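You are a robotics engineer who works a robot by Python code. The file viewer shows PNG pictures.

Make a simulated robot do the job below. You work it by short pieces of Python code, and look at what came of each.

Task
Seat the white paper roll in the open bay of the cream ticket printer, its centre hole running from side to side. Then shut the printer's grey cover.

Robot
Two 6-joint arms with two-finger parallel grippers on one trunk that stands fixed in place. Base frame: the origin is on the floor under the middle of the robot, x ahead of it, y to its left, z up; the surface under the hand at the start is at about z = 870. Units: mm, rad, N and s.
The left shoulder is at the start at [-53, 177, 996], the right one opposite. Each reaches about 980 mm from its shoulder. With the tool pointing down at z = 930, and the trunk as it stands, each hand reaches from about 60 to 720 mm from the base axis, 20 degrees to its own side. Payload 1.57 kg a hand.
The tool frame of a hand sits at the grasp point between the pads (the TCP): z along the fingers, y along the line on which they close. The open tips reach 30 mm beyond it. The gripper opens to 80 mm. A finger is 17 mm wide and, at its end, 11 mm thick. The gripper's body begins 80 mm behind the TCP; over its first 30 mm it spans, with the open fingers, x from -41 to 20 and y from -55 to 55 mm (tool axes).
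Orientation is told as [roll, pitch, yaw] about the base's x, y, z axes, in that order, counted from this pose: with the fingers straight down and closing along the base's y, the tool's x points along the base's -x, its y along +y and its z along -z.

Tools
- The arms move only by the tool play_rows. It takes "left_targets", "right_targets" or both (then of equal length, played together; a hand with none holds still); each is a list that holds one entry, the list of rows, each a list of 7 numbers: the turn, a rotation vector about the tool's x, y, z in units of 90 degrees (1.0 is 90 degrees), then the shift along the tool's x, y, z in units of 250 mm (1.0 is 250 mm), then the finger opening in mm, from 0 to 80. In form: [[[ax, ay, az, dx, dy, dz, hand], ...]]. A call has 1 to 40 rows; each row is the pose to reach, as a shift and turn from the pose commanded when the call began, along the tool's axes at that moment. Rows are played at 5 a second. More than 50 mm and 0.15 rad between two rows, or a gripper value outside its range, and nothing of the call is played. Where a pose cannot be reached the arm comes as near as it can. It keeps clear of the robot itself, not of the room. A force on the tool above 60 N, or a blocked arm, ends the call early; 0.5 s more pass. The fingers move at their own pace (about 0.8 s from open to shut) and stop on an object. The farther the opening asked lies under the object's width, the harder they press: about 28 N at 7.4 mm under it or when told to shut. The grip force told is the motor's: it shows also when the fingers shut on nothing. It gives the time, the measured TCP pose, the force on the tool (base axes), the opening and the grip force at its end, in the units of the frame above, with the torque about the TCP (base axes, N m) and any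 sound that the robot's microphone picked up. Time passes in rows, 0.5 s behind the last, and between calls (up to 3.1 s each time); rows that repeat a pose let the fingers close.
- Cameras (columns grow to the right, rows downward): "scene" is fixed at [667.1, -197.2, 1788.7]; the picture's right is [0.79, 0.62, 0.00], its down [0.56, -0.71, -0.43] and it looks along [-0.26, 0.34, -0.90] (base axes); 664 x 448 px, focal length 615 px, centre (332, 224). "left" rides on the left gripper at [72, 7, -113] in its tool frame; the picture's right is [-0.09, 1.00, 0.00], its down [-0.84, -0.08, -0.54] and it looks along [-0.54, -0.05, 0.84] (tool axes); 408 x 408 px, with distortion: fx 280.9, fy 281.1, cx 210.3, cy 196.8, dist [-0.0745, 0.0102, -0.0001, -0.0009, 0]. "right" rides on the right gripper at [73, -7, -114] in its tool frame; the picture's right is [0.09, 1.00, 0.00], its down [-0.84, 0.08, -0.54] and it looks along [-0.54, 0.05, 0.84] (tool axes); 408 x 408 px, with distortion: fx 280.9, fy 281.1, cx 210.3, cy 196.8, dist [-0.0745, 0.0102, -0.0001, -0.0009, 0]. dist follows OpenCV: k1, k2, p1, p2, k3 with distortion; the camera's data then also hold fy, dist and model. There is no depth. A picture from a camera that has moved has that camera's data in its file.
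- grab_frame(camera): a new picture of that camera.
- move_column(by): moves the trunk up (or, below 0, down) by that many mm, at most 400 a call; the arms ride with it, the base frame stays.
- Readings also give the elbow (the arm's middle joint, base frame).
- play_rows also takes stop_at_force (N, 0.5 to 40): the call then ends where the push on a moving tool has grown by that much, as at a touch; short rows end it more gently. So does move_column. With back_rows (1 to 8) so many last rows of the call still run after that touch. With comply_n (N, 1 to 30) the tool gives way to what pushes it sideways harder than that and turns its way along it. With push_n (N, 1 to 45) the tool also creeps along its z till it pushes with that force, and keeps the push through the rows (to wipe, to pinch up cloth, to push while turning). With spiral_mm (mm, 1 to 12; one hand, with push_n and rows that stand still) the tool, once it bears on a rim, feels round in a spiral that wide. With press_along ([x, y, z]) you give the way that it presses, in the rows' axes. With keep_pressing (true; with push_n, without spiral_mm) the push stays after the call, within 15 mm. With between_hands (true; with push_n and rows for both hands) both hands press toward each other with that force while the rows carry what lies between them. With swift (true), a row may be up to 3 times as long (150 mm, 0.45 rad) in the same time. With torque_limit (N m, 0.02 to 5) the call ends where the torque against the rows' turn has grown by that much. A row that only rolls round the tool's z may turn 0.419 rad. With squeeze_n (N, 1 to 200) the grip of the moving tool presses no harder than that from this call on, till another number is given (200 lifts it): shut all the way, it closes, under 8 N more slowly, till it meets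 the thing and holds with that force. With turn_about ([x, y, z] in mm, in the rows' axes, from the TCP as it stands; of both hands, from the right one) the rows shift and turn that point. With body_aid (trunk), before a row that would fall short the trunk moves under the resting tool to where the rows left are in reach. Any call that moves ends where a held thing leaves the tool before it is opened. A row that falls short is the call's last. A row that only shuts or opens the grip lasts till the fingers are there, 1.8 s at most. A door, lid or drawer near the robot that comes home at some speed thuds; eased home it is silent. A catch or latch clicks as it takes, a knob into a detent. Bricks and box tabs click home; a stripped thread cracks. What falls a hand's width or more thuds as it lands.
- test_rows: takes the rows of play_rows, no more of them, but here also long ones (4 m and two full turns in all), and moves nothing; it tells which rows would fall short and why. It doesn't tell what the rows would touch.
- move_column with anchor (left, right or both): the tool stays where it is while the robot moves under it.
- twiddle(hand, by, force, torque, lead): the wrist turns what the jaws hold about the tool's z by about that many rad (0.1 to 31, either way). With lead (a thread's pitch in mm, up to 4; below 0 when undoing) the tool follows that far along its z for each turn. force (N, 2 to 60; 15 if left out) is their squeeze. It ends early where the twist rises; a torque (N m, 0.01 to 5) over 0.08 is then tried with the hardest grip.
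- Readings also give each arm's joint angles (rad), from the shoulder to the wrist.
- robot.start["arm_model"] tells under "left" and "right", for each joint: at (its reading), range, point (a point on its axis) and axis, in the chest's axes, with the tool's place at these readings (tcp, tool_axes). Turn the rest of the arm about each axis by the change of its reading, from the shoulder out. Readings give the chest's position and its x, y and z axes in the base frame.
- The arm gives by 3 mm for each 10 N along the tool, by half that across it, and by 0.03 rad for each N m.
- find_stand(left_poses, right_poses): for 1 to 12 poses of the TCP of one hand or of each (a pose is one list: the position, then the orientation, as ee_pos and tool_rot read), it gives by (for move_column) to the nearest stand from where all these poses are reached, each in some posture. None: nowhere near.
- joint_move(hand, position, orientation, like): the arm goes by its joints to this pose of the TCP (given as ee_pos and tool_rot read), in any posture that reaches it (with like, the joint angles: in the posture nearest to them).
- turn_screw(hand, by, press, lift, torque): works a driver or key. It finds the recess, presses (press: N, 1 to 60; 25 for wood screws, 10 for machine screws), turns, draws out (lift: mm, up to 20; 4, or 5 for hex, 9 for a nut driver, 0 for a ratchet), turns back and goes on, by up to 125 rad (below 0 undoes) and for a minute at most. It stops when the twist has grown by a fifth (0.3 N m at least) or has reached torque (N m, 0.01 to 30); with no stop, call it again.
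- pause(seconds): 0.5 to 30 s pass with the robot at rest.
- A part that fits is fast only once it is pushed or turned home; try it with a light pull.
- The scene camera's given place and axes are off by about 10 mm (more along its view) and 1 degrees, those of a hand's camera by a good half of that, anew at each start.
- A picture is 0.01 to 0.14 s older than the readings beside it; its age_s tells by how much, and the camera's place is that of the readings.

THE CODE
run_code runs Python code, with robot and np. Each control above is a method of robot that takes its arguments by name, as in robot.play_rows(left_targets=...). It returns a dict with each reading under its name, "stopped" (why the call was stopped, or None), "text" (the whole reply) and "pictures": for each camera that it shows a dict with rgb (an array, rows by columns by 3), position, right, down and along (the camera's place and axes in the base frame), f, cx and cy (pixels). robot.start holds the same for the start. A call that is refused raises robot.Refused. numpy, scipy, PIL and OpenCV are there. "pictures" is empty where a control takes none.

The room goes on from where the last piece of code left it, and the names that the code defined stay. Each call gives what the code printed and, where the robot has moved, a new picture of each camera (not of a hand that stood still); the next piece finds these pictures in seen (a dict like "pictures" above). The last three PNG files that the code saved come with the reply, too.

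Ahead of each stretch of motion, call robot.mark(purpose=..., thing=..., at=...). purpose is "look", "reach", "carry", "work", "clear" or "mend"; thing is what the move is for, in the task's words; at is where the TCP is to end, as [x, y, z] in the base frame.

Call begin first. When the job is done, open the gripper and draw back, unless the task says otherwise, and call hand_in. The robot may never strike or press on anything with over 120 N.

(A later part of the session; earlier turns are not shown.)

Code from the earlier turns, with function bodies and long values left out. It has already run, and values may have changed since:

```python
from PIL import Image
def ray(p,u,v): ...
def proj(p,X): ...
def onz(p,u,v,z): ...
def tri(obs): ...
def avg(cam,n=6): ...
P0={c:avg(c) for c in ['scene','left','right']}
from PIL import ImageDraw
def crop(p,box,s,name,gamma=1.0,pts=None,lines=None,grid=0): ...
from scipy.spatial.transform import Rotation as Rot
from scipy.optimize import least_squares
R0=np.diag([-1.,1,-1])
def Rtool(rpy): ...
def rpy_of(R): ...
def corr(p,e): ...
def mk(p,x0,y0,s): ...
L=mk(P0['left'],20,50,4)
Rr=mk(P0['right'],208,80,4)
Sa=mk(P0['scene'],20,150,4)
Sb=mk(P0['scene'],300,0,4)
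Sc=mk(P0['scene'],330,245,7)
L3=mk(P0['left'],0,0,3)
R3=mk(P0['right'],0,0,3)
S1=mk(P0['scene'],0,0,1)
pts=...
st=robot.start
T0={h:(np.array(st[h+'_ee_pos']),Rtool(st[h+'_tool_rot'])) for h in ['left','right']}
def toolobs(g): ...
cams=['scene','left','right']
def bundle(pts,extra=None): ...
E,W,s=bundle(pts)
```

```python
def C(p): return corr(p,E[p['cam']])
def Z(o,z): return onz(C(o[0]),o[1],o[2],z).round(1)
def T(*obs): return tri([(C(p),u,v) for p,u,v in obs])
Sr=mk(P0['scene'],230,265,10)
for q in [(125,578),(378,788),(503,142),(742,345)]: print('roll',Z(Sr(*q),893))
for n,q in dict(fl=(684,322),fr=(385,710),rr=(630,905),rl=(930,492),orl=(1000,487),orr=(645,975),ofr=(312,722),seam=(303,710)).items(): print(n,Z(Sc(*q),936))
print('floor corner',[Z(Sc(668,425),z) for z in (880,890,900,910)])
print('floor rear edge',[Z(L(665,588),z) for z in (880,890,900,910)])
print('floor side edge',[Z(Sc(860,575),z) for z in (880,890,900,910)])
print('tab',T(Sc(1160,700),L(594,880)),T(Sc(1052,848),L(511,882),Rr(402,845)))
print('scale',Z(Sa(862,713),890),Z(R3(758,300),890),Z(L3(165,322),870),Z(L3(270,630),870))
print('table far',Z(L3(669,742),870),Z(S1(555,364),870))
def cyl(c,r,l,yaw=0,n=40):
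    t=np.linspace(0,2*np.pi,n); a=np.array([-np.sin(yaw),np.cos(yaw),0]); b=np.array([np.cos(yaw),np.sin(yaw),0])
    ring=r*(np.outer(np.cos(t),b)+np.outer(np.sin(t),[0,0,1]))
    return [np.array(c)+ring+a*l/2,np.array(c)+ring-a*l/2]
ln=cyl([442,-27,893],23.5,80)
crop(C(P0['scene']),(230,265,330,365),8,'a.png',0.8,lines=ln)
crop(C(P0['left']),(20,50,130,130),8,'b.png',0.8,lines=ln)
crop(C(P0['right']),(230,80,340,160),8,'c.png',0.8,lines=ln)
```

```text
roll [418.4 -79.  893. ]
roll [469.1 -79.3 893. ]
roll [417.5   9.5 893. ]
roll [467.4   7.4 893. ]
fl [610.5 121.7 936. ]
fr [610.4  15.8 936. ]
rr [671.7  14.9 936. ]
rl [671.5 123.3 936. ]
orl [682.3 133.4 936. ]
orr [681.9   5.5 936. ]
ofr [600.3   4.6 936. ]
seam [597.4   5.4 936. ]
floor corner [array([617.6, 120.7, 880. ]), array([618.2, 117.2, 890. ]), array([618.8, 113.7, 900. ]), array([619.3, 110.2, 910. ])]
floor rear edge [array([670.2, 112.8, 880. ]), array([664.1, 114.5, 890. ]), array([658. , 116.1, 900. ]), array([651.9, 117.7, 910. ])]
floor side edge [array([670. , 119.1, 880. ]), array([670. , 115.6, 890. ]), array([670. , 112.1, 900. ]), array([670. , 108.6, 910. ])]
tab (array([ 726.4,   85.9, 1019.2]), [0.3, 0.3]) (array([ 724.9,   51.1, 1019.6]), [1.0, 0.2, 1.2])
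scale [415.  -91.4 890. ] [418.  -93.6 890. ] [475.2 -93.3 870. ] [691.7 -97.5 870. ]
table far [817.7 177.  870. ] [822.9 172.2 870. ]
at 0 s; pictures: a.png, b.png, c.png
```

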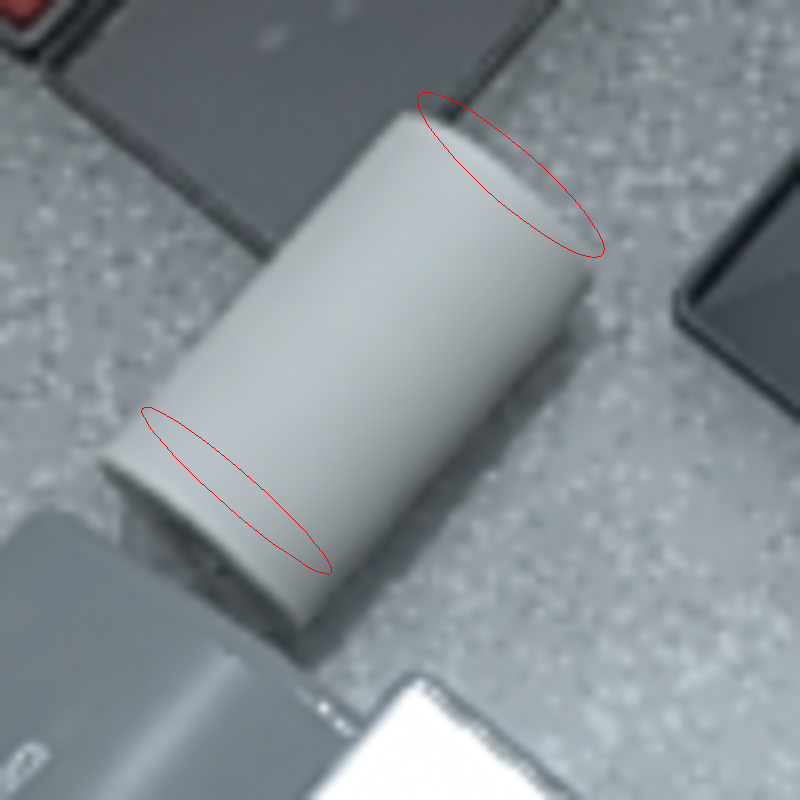

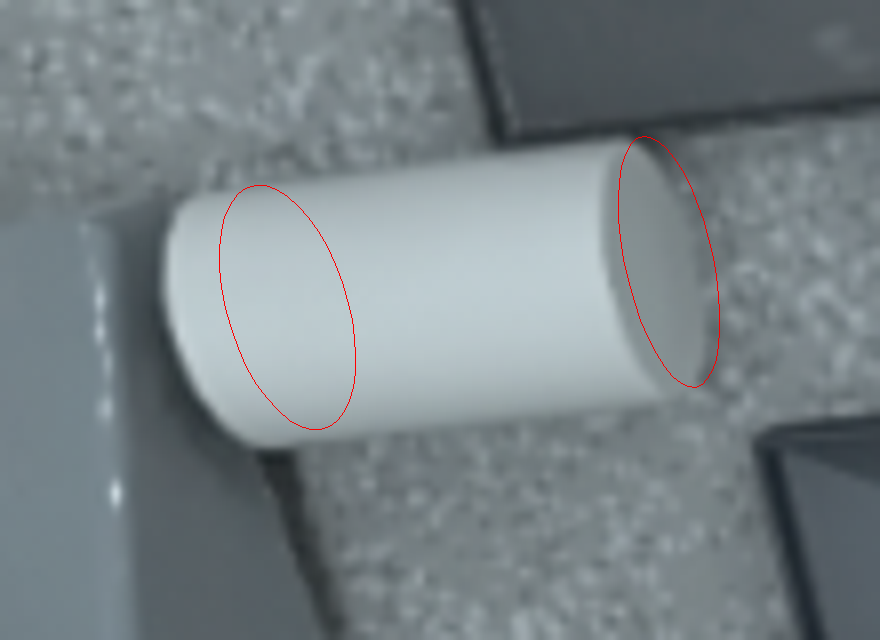

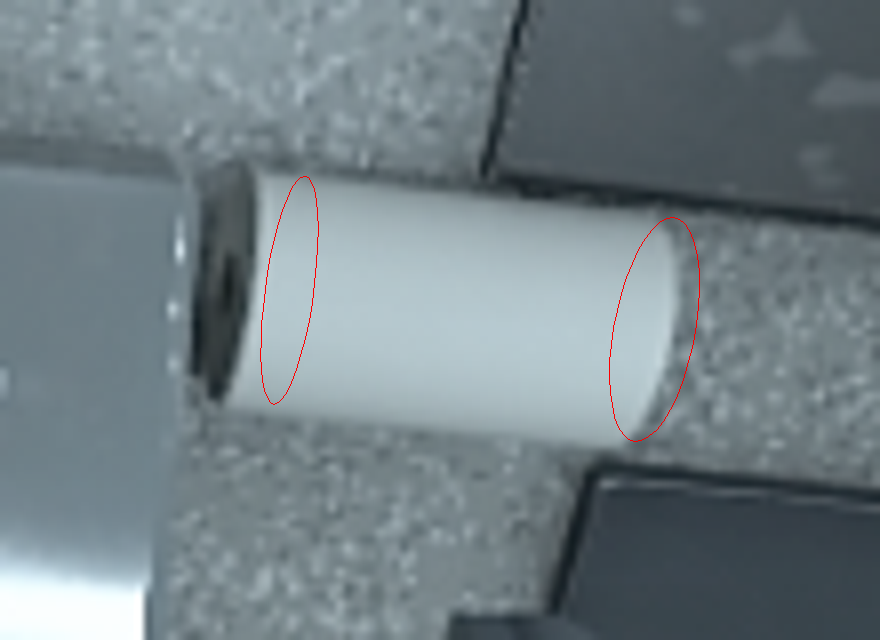

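```python
from scipy.spatial.transform import Slerp
from scipy.interpolate import CubicSpline, PchipInterpolator
def Rt(yaw,tilt=0):  # tilt>0: fingers point ahead (+x)
    return Rot.from_euler('y',-np.radians(tilt)).as_matrix()@Rtool([0,0,np.radians(yaw)])
cmd=[T0['left'][0].copy(),T0['left'][1].copy()]
def rows_of(poses):
    p0,Rc=cmd
    return [[*map(float,Rot.from_matrix(Rc.T@R).as_rotvec()/(np.pi/2)),*map(float,Rc.T@(np.array(p)-p0)/250),float(g)] for p,R,g in poses]
print(Rt(90,20).round(2))
for tilt in (10,20,25,30):
    ps=[([443,-35,1000],Rt(90),70),([443,-35,920],Rt(90),70),([641,69,1010],Rt(90),70),([641,69,968],Rt(90),70),([650,69,1070],Rt(90,tilt),70),([705,69,1060],Rt(90,tilt),70),([715,69,1025],Rt(90,tilt),70),([610,69,972],Rt(90),70)]
    print(tilt,robot.test_rows(left_targets=[rows_of(ps)])['text'])
print(robot.find_stand(left_poses=[[720,69,1040,*rpy_of(Rt(90))],[443,-35,920,*rpy_of(Rt(90))]])['text'])
print('spray',T(S1(566,236),L3(835,860)),T(S1(556,212),L3(880,775)))
```

```text
[[-0.   -0.94  0.34]
 [-1.    0.    0.  ]
 [-0.   -0.34 -0.94]]
10 left hand would fall short: row 6, 7, 8 (row 6: the arm is stretched; short by 43.0 mm and 0.0 rad; another posture of the arm reaches the last pose; with body_aid the robot looks for a place from which the rows are in reach)
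20 every row is in reach
25 every row is in reach
30 every row is in reach
by: None
spray (array([ 719.4,  254.8, 1068.3]), [6.4, 6.4]) (array([ 690.6,  285.8, 1044.9]), [0.7, 0.7])
at 0 s; pictures: scene
```

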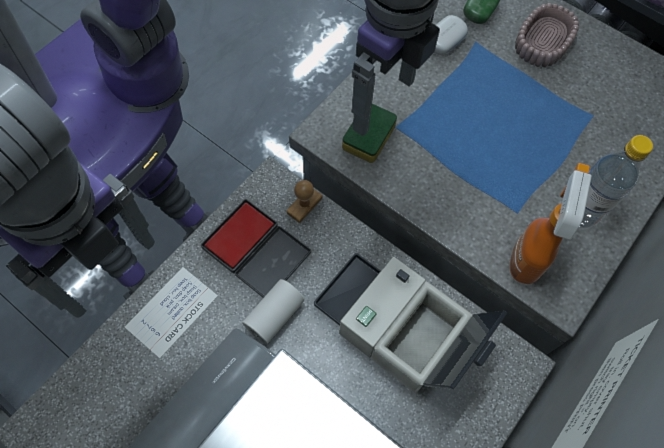

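```python
def path(way,n,g0=None,g1=None,R1=None):
    # smooth Bezier path from the commanded pose, eased at both ends
    cp=np.array([cmd[0],*way],float); R1=cmd[1] if R1 is None else R1
    sl=Slerp([0,1],Rot.from_matrix([cmd[1],R1])); out=[]
    for t in np.arange(1,n+1)/n:
        u=t*t*(3-2*t); q=cp.copy()
        while len(q)>1: q=q[:-1]*(1-u)+q[1:]*u
        out.append((q[0],sl(u).as_matrix(),g0+(g1-g0)*u))
    return out
def play(ps,**k):
    r=robot.play_rows(left_targets=[rows_of(ps)],**k)
    if r['stopped'] is None and not ({'push_n','comply_n'}&set(k)): cmd[0],cmd[1]=np.array(ps[-1][0],float),ps[-1][1]
    else: cmd[0],cmd[1]=np.array(r['left_ee_pos']),Rtool(r['left_tool_rot'])
    print('\n'.join(l for l in r['text'].split('\n') if not l.startswith('right_')))
    return r
ps=path([[455,120,1090],[443,-35,1040],[443,-35,985]],17,80,68,Rt(90))
t=robot.test_rows(left_targets=[rows_of(ps)])['text'];print(t)
if 'every row' in t:
    robot.mark(purpose='reach',thing='white paper roll',at=[443,-35,985])
    r1=play(ps)
```

```text
every row is in reach
t: 3.8
left_ee_pos: [442.1, -34.4, 985.7]
left_tool_rot: [-0.004, 0.001, 1.573]
left_contact_force: [0.8, -0.4, -0.2]
left_wrist_torque: [0.0, 0.0, 0.0]
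left_gripper_width: 68.9
left_finger_force: 0.1
left_joint angles: [-0.431, 0.278, 0.0, 1.742, -0.061, 1.44, 2.007]
left_elbow: [75.7, 136.2, 1310.9]
left joints allow a turn about the tool's z of: [4.887, -0.873]
trunk travel left (down, up): [-278.0, 50.0]
chest position: [-82.0, 0.3, 999.5]
chest axes: [[0.9903, 0.0, -0.1393], [0.0, 1.0, 0.0001], [0.1393, -0.0001, 0.9903]]
at 4 s; pictures: scene, left
```

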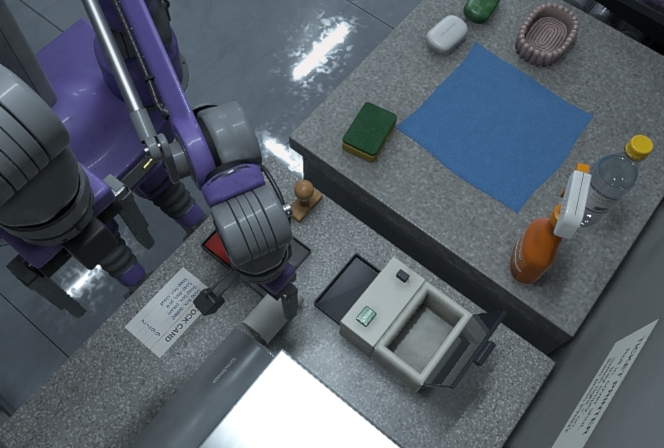

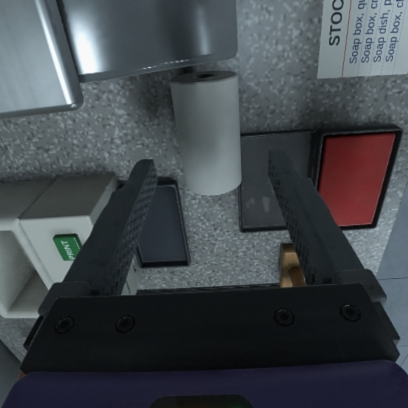

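```python
P1={c:avg(c) for c in ['scene','left','right']}
for c in P1: P1[c]['cam']=c
ln=cyl([443,-35.5,894.5],24.5,88)
crop(C(P1['left']),(0,0,408,408),3,'a.png',0.7)
crop(C(P1['left']),(130,50,290,210),7,'b.png',0.7,lines=ln)
crop(C(P1['right']),(190,40,390,240),5,'c.png',0.7,lines=ln)
```

```text
at 4 s; pictures: a.png, b.png, c.png
```

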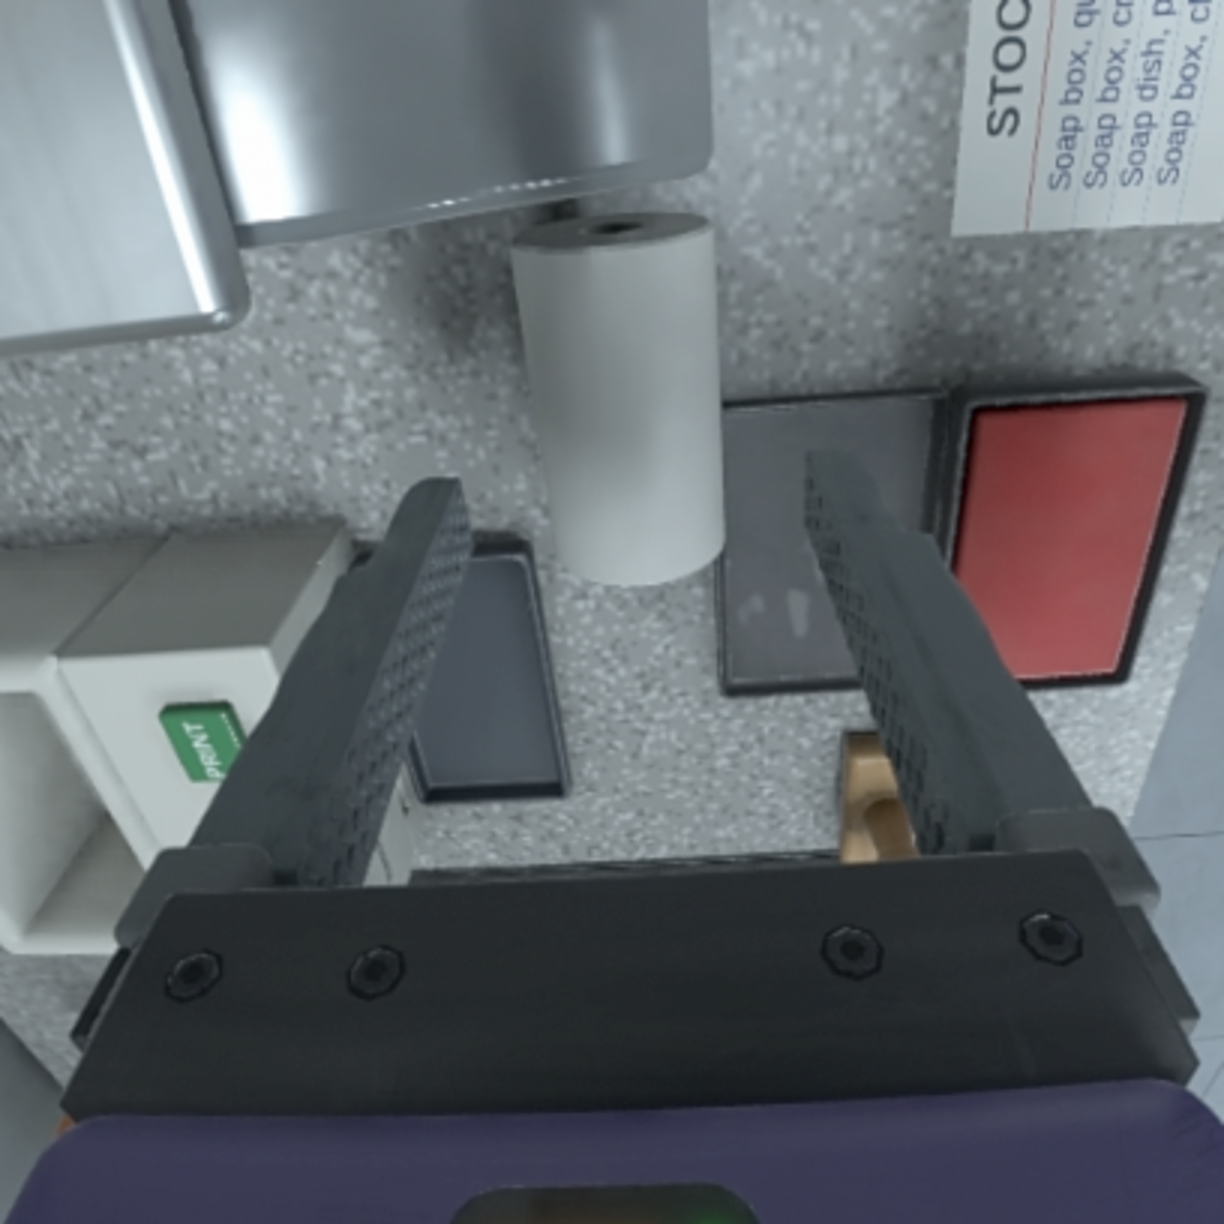

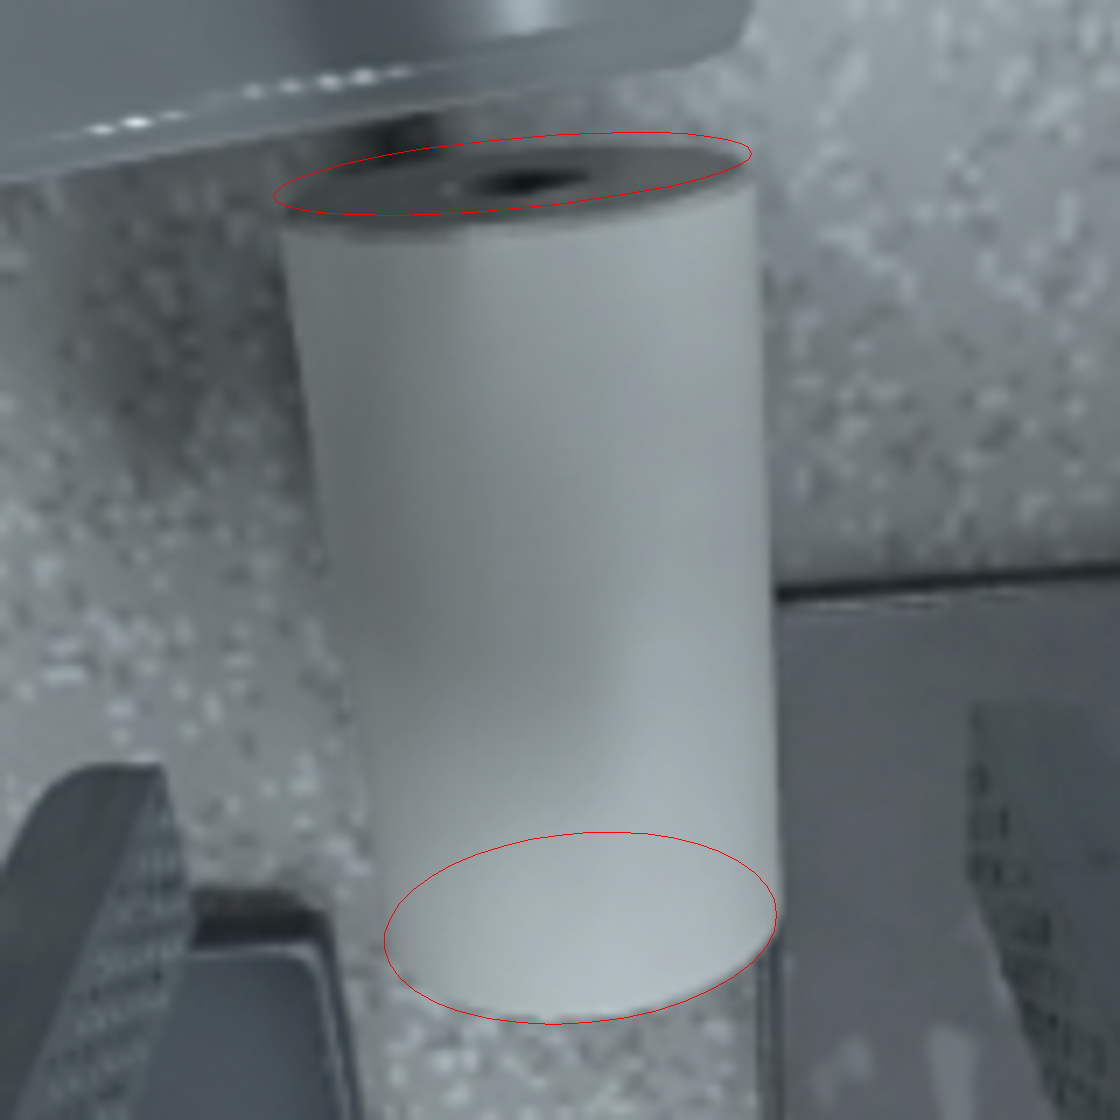

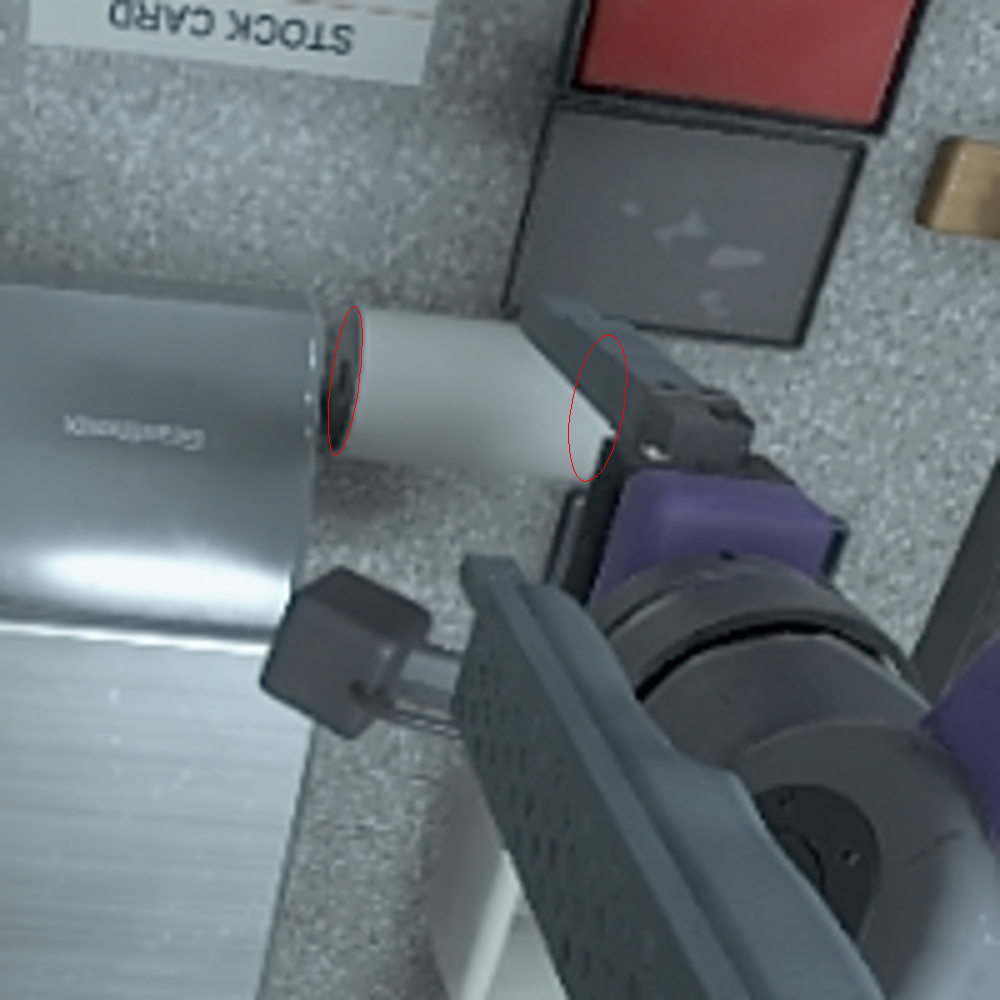

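```python
M3=mk(P1['left'],0,0,3); M7=mk(P1['left'],130,50,7)
pts['card1'].append(M3(952,236)); pts['red1'].append(M3(973,410)); pts['red4'].append(M3(1186,400)); pts['red3'].append(M3(1115,673))
pts['pad corner +y'].append(M3(721,696)); pts['tray front +y'].append(M3(570,799)); pts['top front -y'].append(M3(270,648)); pts['stamp'].append(M3(846,738))
pts['seam -y']=[Sc(303,710),M3(58,657)]
pts['floor rear +y']=[L(665,588),M3(106,813)]
E,W,s=bundle(pts)
S8=mk(P0['scene'],230,265,8);L8=mk(P0['left'],20,50,8);R8=mk(P0['right'],230,80,8)
sil=[M7(290,290),M7(335,600),M7(759,260),M7(772,560),M7(782,880),Sr(200,492),Sr(440,205),Sr(450,700),Sr(680,415),L8(250,186),L8(580,142),L8(320,440),L8(640,402),R8(300,173),R8(620,211),R8(270,412),R8(580,445)]
def f(x):
    c=np.array([x[0],-35,x[1]]);a=np.array([-np.sin(x[3]),np.cos(x[3]),0]);r=[]
    for p,u,v in sil:
        o,d=ray(C(p),u,v);n=np.cross(d,a);n/=np.linalg.norm(n);r.append(abs((c-o)@n)-x[2])
    return r
q=least_squares(f,[443,894,24.5,0]);print(q.x.round(3),np.round(q.fun,1))
print(Z(M7(520,185),q.x[1]),Z(M7(283,215),q.x[1]),Z(M7(755,170),q.x[1]),Z(L8(657,268),q.x[1]))
```

```text
rms 0.9573755889387954 max 6.823391898677187
{'scene': array([ -1.91,   0.09, -10.68,  -0.49,   0.76,  -0.89]), 'left': array([  0.76,   5.37, -12.76,   0.84,  -0.06,  -0.39]), 'right': array([-1.77, -0.04,  8.29, -0.01,  0.37, -0.02])} [  7.8  30.  -67.8  18.8 -87.6  18.   32.8   8.4]
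top front +y [539.2 134.7 937.6]
top front -y [537.5   7.1 937.6]
top mid +y [597.7 133.9 939.5]
black btn [567.8 116.4 946. ]
tray front +y [478.5 125.8 877.1]
tray front -y [478.6  16.5 874.4]
pad corner +y [418.5  85.3 872. ]
pad corner -y [418.3 -23.8 871.7]
pad lid -y [349.5 -23.4 870.1]
red1 [343.2 -19.4 878.7]
red2 [343.6  81.3 879.4]
red3 [280.7  80.3 880. ]
red4 [281.4 -19.4 880.7]
spot [380.5  12.2 869.9]
card1 [350.6 -65.9 867.3]
card2 [ 350.9 -193.   870.7]
card3 [275.6 -66.5 868.8]
cover tip +y [ 712.1  133.  1020.5]
cover tip -y [ 713.6    6.4 1018.4]
stamp [372.4 110.5 874.6]
cloth1 [385.1 365.6 871.1]
cloth2 [645.7 359.3 864.6]
scale corner [506.5 -81.9 969.2]
seam -y [596.8   6.3 937. ]
floor rear +y [661.2 115.4 886. ]
[442.27  892.671  24.64    0.006] [-0.   0.2  0.3  0.4  0.2 -1.   0.3  0.6 -0.6  0.1 -0.1 -0.3 -0.1  0.2 -0.5 -0.2  0.4]
[441.9 -77.9 892.7] [467.  -77.1 892.7] [417.5 -77.5 892.7] [441.9  11.  892.7]
at 4 s; pictures: none, as the robot has not moved
```

```python
pts['stamp'].pop(); del pts['floor rear +y']
import io,contextlib
with contextlib.redirect_stdout(io.StringIO()): E,W,s=bundle(pts)
q=least_squares(f,[443,894,24.5,0]);print(q.x.round(3),E)
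def box(x0,x1,y0,y1,z0,z1):
    r=lambda z:np.array([[x0,y0,z],[x1,y0,z],[x1,y1,z],[x0,y1,z],[x0,y0,z]],float)
    return [r(z0),r(z1)]+[np.array([r(z0)[i],r(z1)[i]]) for i in range(4)]
ln=box(612,669,18,122,880,936)
crop(C(P1['left']),(0,170,130,340),6,'a.png',1.0,lines=ln)
crop(C(P0['left']),(120,160,210,235),12,'b.png',1.6,lines=ln)
crop(C(P0['scene']),(360,270,490,400),8,'c.png',0.8,lines=ln)
```

```text
[442.375 893.333  24.584   0.006] {'scene': array([ -2.1416647 ,   0.89554755, -10.19444352,  -0.43435818,   0.77368172,  -0.92491904]), 'left': array([  0.79953359,   5.31906749, -12.44842299,   0.82849722,  -0.0807347 ,  -0.41478526]), 'right': array([-1.82412722, -0.13962203,  8.58556471, -0.0492508 ,  0.40628534, -0.01052657])}
at 4 s; pictures: a.png, b.png, c.png
```

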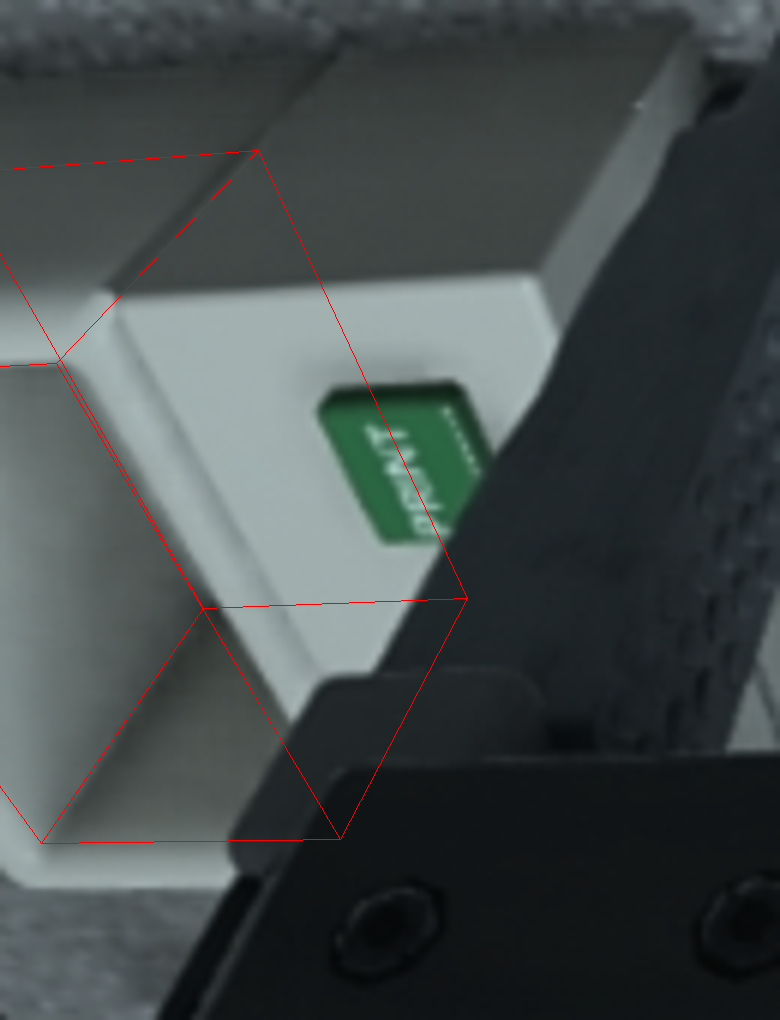

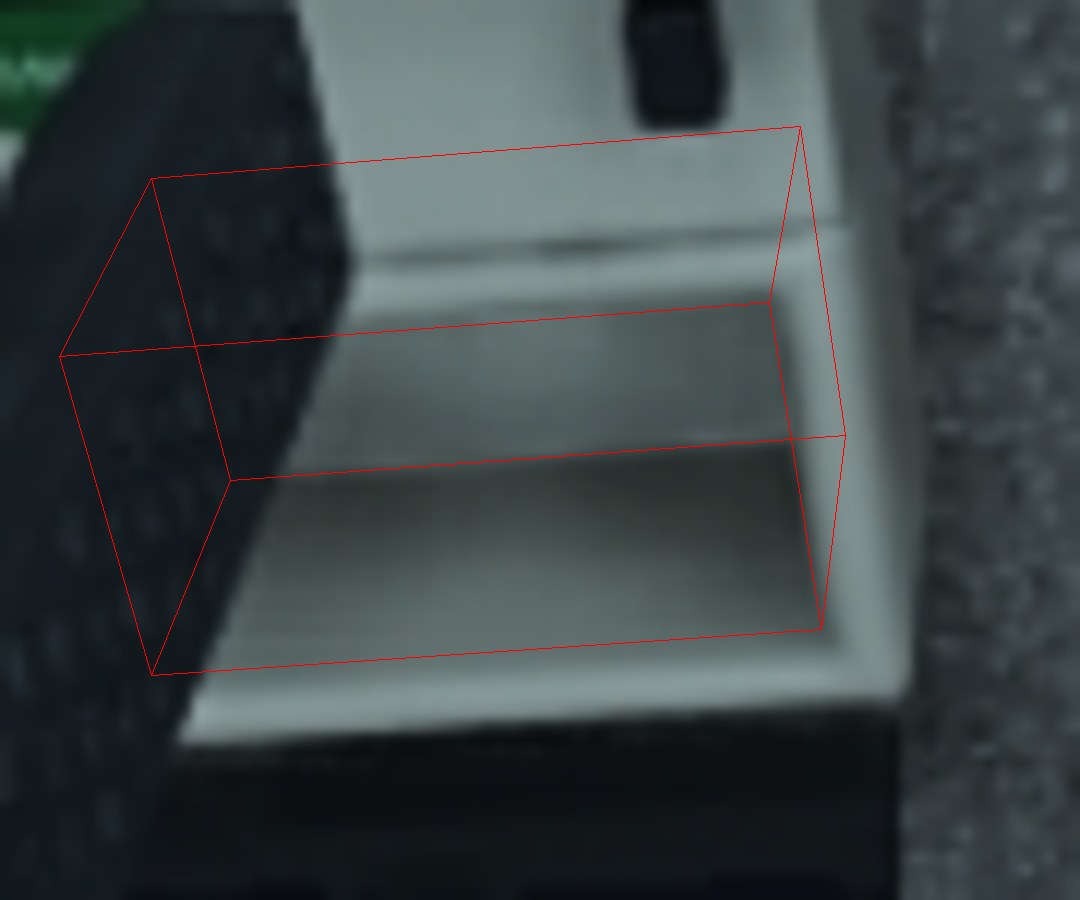

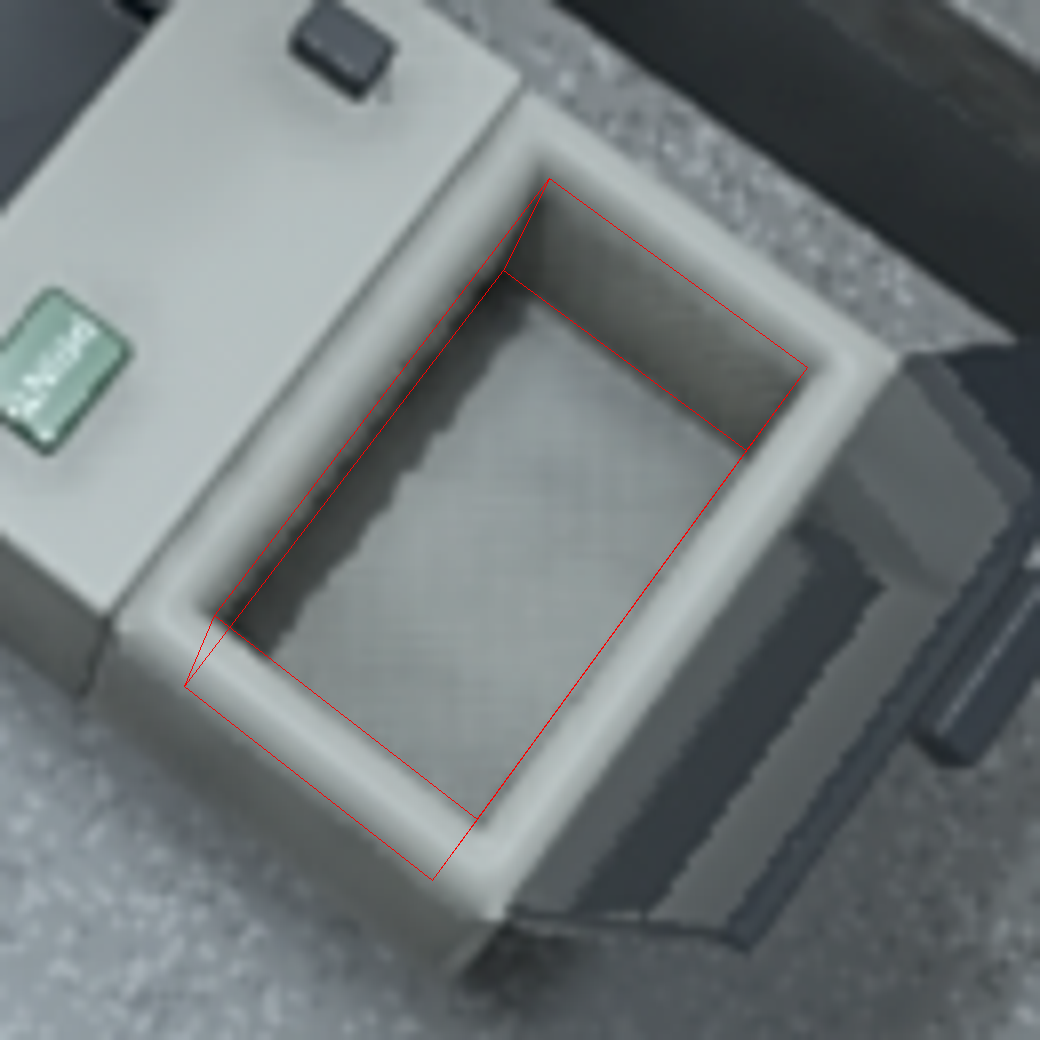

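```python
G=np.array([442.8,-34,916.5])
robot.mark(purpose='reach',thing='white paper roll',at=G.tolist())
ps=path([G],7,68,64)+[(G,cmd[1],42)]
r2=play(ps)
```

```text
t: 5.9
left_ee_pos: [442.4, -34.9, 917.7]
left_tool_rot: [-0.004, 0.001, 1.573]
left_contact_force: [-0.9, 0.0, 0.4]
left_wrist_torque: [-0.03, -0.04, 0.0]
left_gripper_width: 49.1
left_finger_force: 20.4
left_joint angles: [-0.421, 0.353, 0.0, 1.936, -0.059, 1.44, 1.998]
left_elbow: [100.5, 130.6, 1300.1]
left joints allow a turn about the tool's z of: [4.887, -0.873]
trunk travel left (down, up): [-278.0, 50.0]
chest position: [-82.1, 0.4, 999.5]
chest axes: [[0.9903, 0.0, -0.1392], [0.0, 1.0, 0.0], [0.1392, 0.0, 0.9903]]
at 6 s; pictures: scene, left
```

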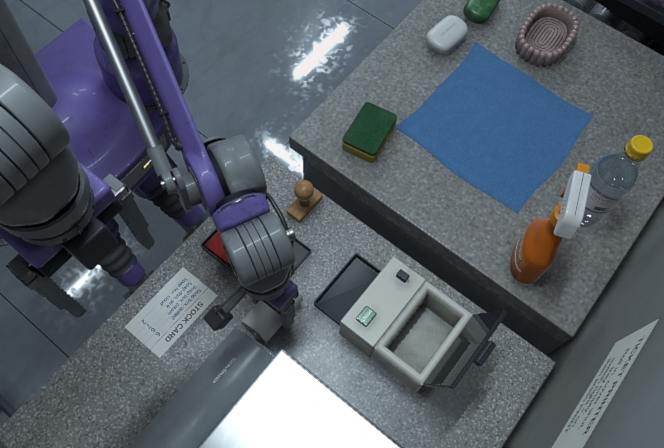

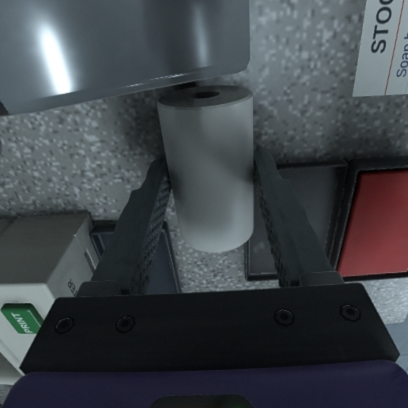

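```python
B=np.array([640,69,998.])
ps=path([[443,-34,1030],[470,10,1050],[630,69,1045],B],17,42,42)
print(np.array([p for p,_,_ in ps]).round())
t=robot.test_rows(left_targets=[rows_of(ps)])['text'];print(t)
if 'every row' in t:
    robot.mark(purpose='carry',thing='white paper roll',at=B.tolist())
    r3=play(ps)
```

```text
[[ 443.  -34.  921.]
 [ 443.  -34.  933.]
 [ 444.  -32.  950.]
 [ 447.  -29.  970.]
 [ 453.  -24.  989.]
 [ 463.  -15. 1006.]
 [ 479.   -5. 1020.]
 [ 500.    8. 1029.]
 [ 525.   22. 1034.]
 [ 552.   35. 1035.]
 [ 579.   47. 1032.]
 [ 602.   56. 1027.]
 [ 620.   63. 1020.]
 [ 631.   67. 1012.]
 [ 637.   68. 1005.]
 [ 640.   69. 1000.]
 [ 640.   69.  998.]]
every row is in reach
t: 9.8
left_ee_pos: [639.8, 69.2, 997.6]
left_tool_rot: [-0.004, 0.001, 1.573]
left_contact_force: [-0.5, -0.1, -1.0]
left_wrist_torque: [0.03, 0.01, 0.01]
left_gripper_width: 49.0
left_finger_force: 27.7
left_joint angles: [-0.164, 0.864, 0.0, 1.272, -0.024, 1.429, 1.738]
left_elbow: [233.5, 136.9, 1181.7]
left joints allow a turn about the tool's z of: [4.712, -1.222]
trunk travel left (down, up): [-278.0, 50.0]
chest position: [-82.1, 0.4, 999.5]
chest axes: [[0.9903, 0.0, -0.1392], [0.0, 1.0, 0.0], [0.1392, 0.0, 0.9903]]
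at 10 s; pictures: scene, left
```

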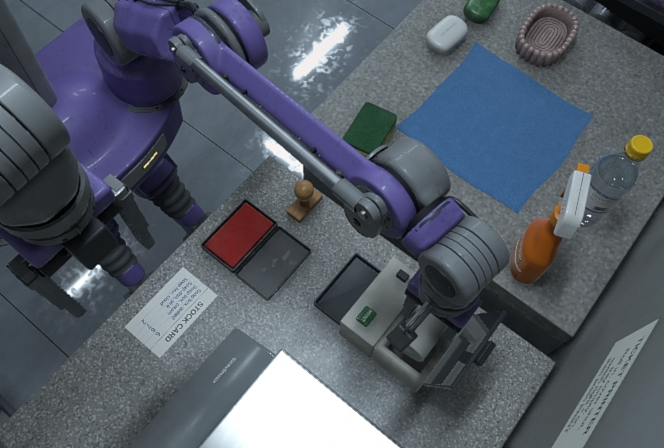

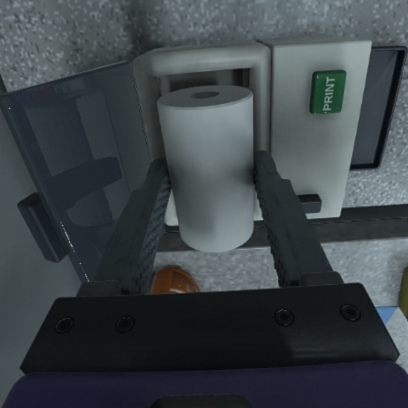

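```python
P2={c:avg(c) for c in ['scene','left']}
for c in P2: P2[c]['cam']=c
ln=box(611,669.5,17.5,122,880,936)+cyl([639.8,70.5,973.3],24.8,88)
crop(C(P2['left']),(0,0,408,320),3,'a.png',0.7,lines=ln)
crop(C(P2['left']),(0,40,200,300),5,'b.png',0.6)
crop(C(P2['left']),(120,20,400,260),4,'c.png',0.8)
```

```text
at 10 s; pictures: a.png, b.png, c.png
```

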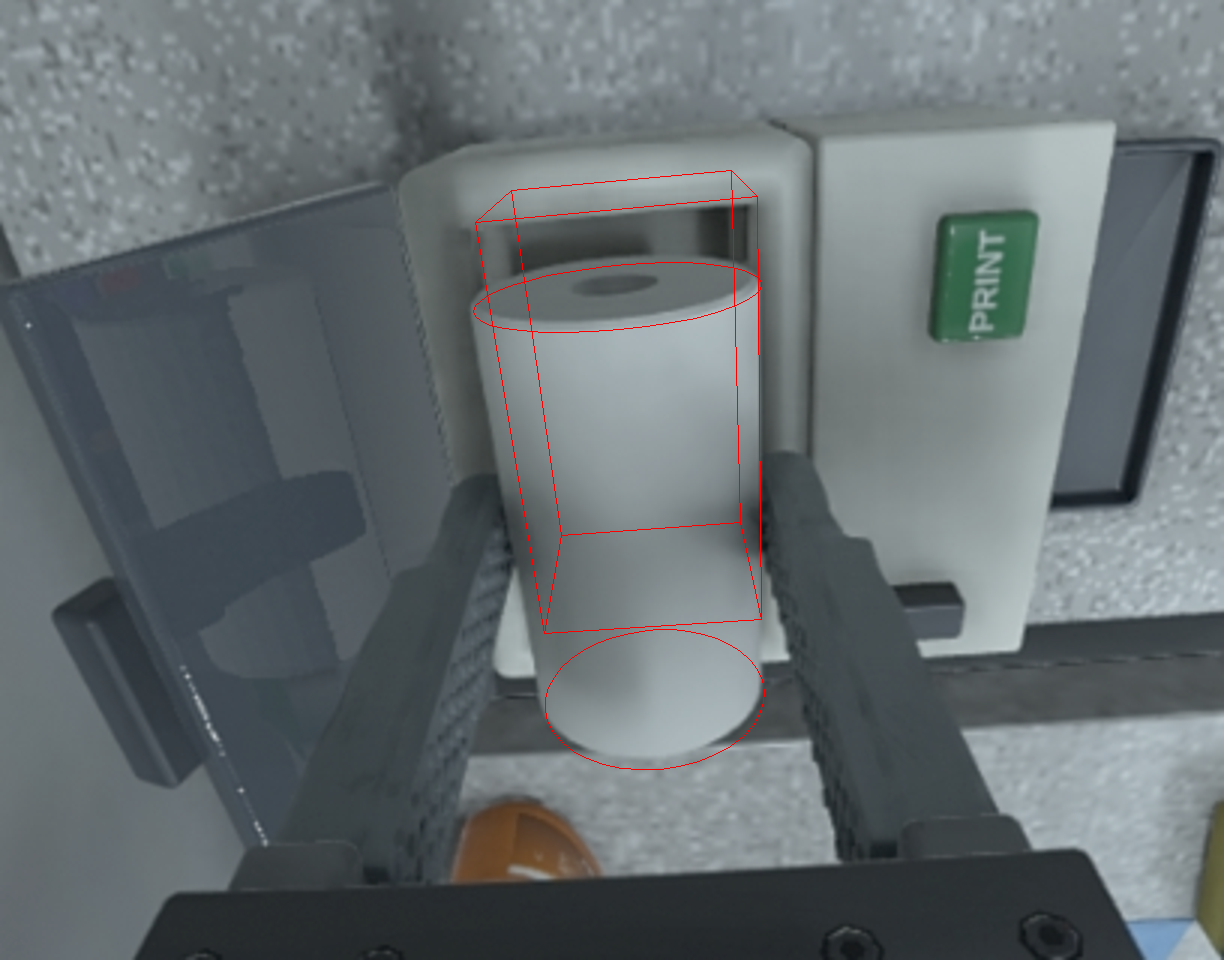

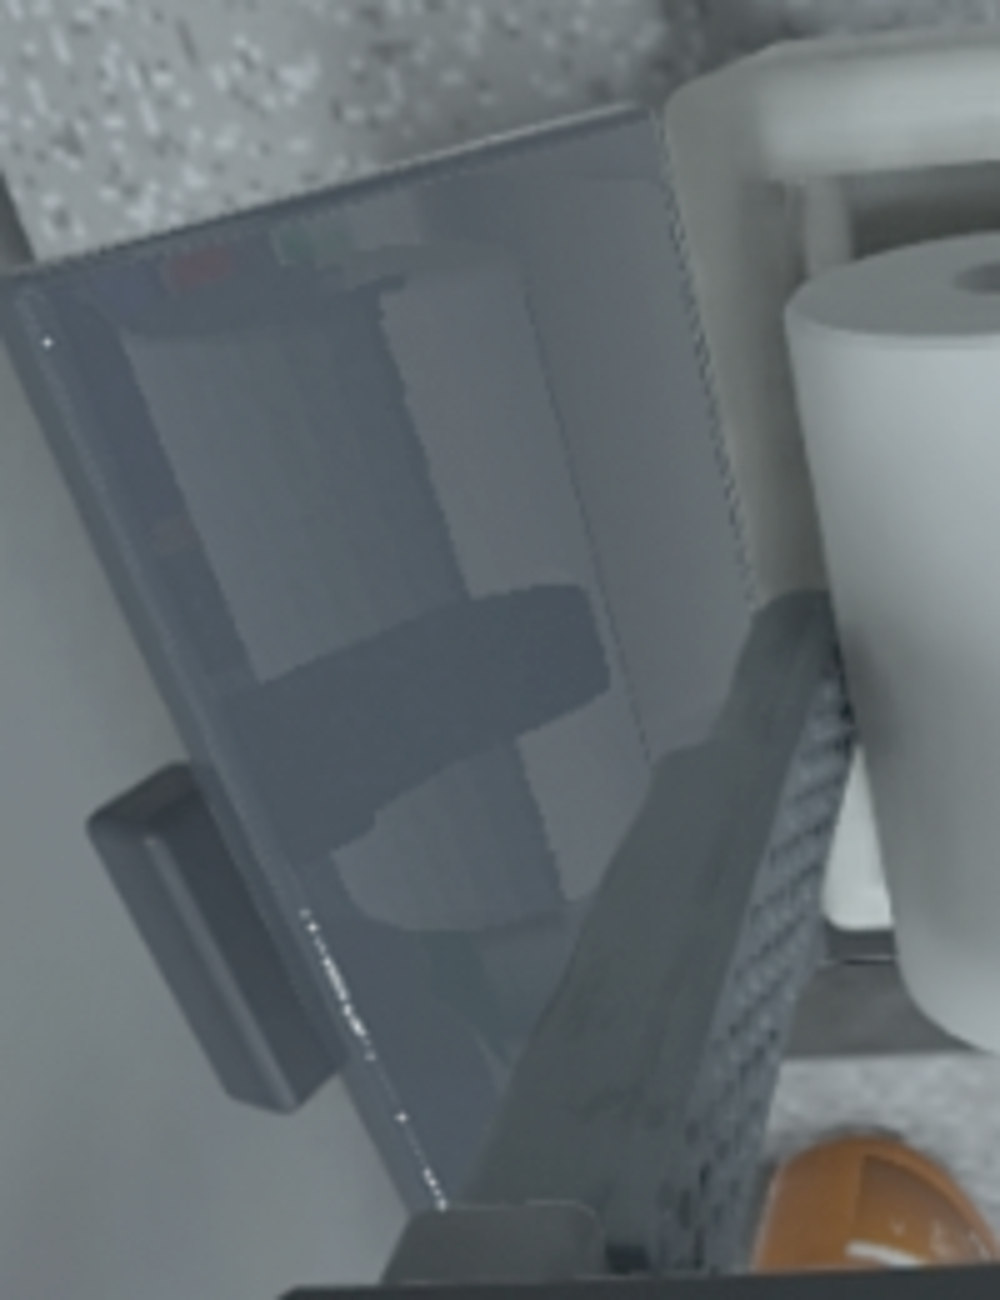

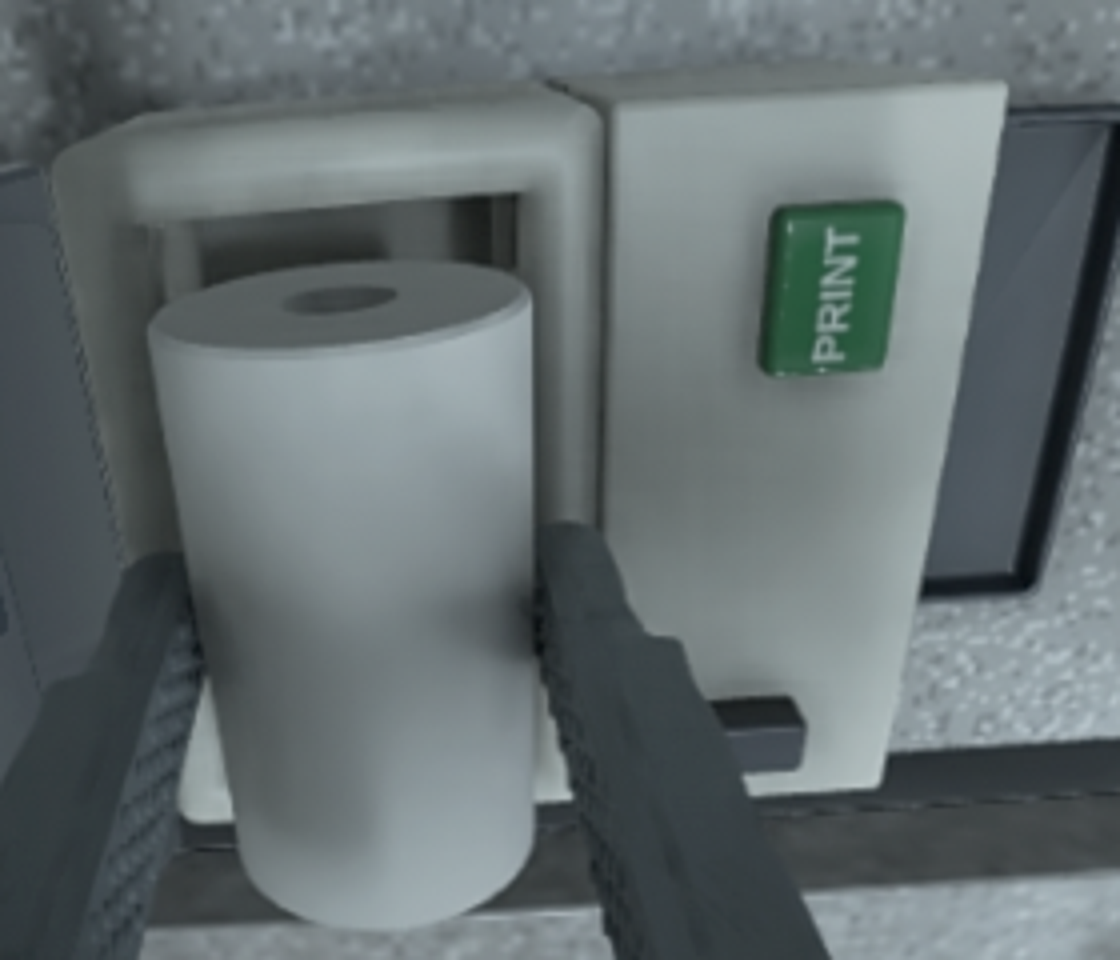

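```python
N4=mk(P2['left'],120,20,4);N5=mk(P2['left'],0,40,5)
pts['top front -y'].append(N4(1007,83)); pts['top front +y'].append(N4(881,787)); pts['seam -y'].append(N4(612,103)); pts['tray front +y'].append(N4(1037,593))
pts['rear +y']=[Sc(1000,487),L(702,672),N4(181,826)]
E,W,s=bundle(pts)
for n,q in dict(f_y=(1007,83),fy=(881,787),seam=(612,103),in_front=(518,193),in_rear=(160,224),out_rear=(52,165),rear_y=(181,826)).items(): print(n,Z(N4(*q),936))
print('floor',Z(N4(198,240),880),Z(N4(490,230),880))
def Y(o,y):
    a,d=ray(C(o[0]),o[1],o[2]);return (a+d*(y-a[1])/d[1]).round(1)
print('roll',Z(N4(148,325),973),Z(N4(533,295),973),Z(N4(340,300),973),Z(N4(238,850),973),Z(N4(533,828),973))
print('tab',T(N5(85,826),Sc(1052,848),L(511,882),Rr(402,845)))
for q in [(85,826),(145,832),(170,762),(195,775)]: print('tab -y',Y(N5(*q),53))
for q in [(228,1100),(290,1112),(345,1070)]: print('tab +y',Y(N5(*q),88))
for q in [(0,280),(25,282),(640,103),(652,118)]: print('plate',Y(N5(*q),7), Z(N5(*q),1019 if q[0]<100 else 937))
print([Z(N5(*q),1019) for q in [(5,330),(410,1205),(445,1205),(310,920)]])
```

```text
rms 0.7508189477040816 max 3.2490024632167547
{'scene': array([ -0.73,   2.04, -12.89,  -0.35,   0.71,  -0.93]), 'left': array([  0.69,   5.35, -12.78,   0.85,   0.02,  -0.37]), 'right': array([-1.83, -0.06,  8.25, -0.01,  0.41, -0.02])} [  7.8  30.  -67.8  18.8 -87.5  18.   32.9   8.4]
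top front +y [539.5 135.8 937.9]
top front -y [538.2   7.6 936.2]
top mid +y [598.  134.6 939.1]
black btn [568.  117.  945.7]
tray front +y [478.4 126.7 877.1]
tray front -y [478.7  17.  873.9]
pad corner +y [418.3  85.8 871.4]
pad corner -y [418.3 -23.3 871.2]
pad lid -y [349.4 -22.9 869.7]
red1 [342.9 -19.1 878.2]
red2 [343.4  81.9 879.3]
red3 [280.4  80.5 880.1]
red4 [281.3 -19.5 881.2]
spot [380.4  12.7 869.6]
card1 [350.4 -65.8 866.9]
card2 [ 350.9 -192.9  870.3]
card3 [275.5 -66.3 869.1]
cover tip +y [ 712.9  133.8 1019.8]
cover tip -y [ 714.5    6.9 1017.7]
stamp [372.2 111.9 882.7]
cloth1 [385.1 365.7 873.1]
cloth2 [645.8 360.4 864.7]
scale corner [506.9 -81.6 968.4]
seam -y [597.9   7.2 935.4]
rear +y [683.3 134.2 938.9]
f_y [538.2   7.6 936. ]
fy [538.5 138.3 936. ]
seam [598.1   7.  936. ]
in_front [612.5  18.8 936. ]
in_rear [668.5  18.6 936. ]
out_rear [683.7   8.4 936. ]
rear_y [685.2 136.4 936. ]
floor [671.9  29.7 880. ] [612.2  32.8 880. ]
roll [665.3  26.  973. ] [614.9  26.4 973. ] [639.8  25.1 973. ] [666.  114.2 973. ] [615.6 113.4 973. ]
tab (array([ 724.8,   52.6, 1020.9]), [2.5, 1.7, 1.4, 1.4])
tab -y [ 724.8   53.  1024. ]
tab -y [ 717.9   53.  1025.7]
tab -y [ 722.7   53.  1013.3]
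tab -y [ 718.5   53.  1016.2]
tab +y [ 727.    88.  1022.1]
tab +y [ 719.1   88.  1024.2]
tab +y [ 715.8   88.  1018.3]
plate [ 708.2    7.  1026.6] [ 714.2    8.  1019. ]
plate [ 704.5    7.  1029.2] [ 712.2    8.4 1019. ]
plate [683.9   7.  945.8] [686.4   7.6 937. ]
plate [676.9   7.  967. ] [685.3   9.5 937. ]
[array([ 715.5,   11.6, 1019. ]), array([ 715.3,  107.7, 1019. ]), array([ 711.3,  107.9, 1019. ]), array([ 711.6,   68.2, 1019. ])]
at 10 s; pictures: none, as the robot has not moved
```

```python
B2=np.array([640.6,70.3,968.5])
robot.mark(purpose='carry',thing='white paper roll',at=B2.tolist())
r4=play(path([[640.6,70.3,990],B2],5,42,42),stop_at_force=5)
```

```text
t: 11.8
left_ee_pos: [640.8, 69.8, 972.4]
left_tool_rot: [-0.004, 0.001, 1.573]
left_contact_force: [1.3, 0.1, 1.0]
left_wrist_torque: [0.02, 0.03, -0.02]
left_gripper_width: 49.0
left_finger_force: 27.9
left_joint angles: [-0.161, 0.843, 0.0, 1.368, -0.024, 1.429, 1.735]
left_elbow: [229.8, 133.9, 1185.9]
left joints allow a turn about the tool's z of: [4.712, -1.222]
trunk travel left (down, up): [-278.0, 50.0]
chest position: [-82.1, 0.4, 999.4]
chest axes: [[0.9903, 0.0, -0.1393], [0.0, 1.0, 0.0], [0.1393, 0.0, 0.9903]]
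stopped in row 5 (left hand): the force on the tool changed by as much as was asked; the commanded pose now lies on the row's line, as far along as the tool got
at 12 s; pictures: scene, left
```

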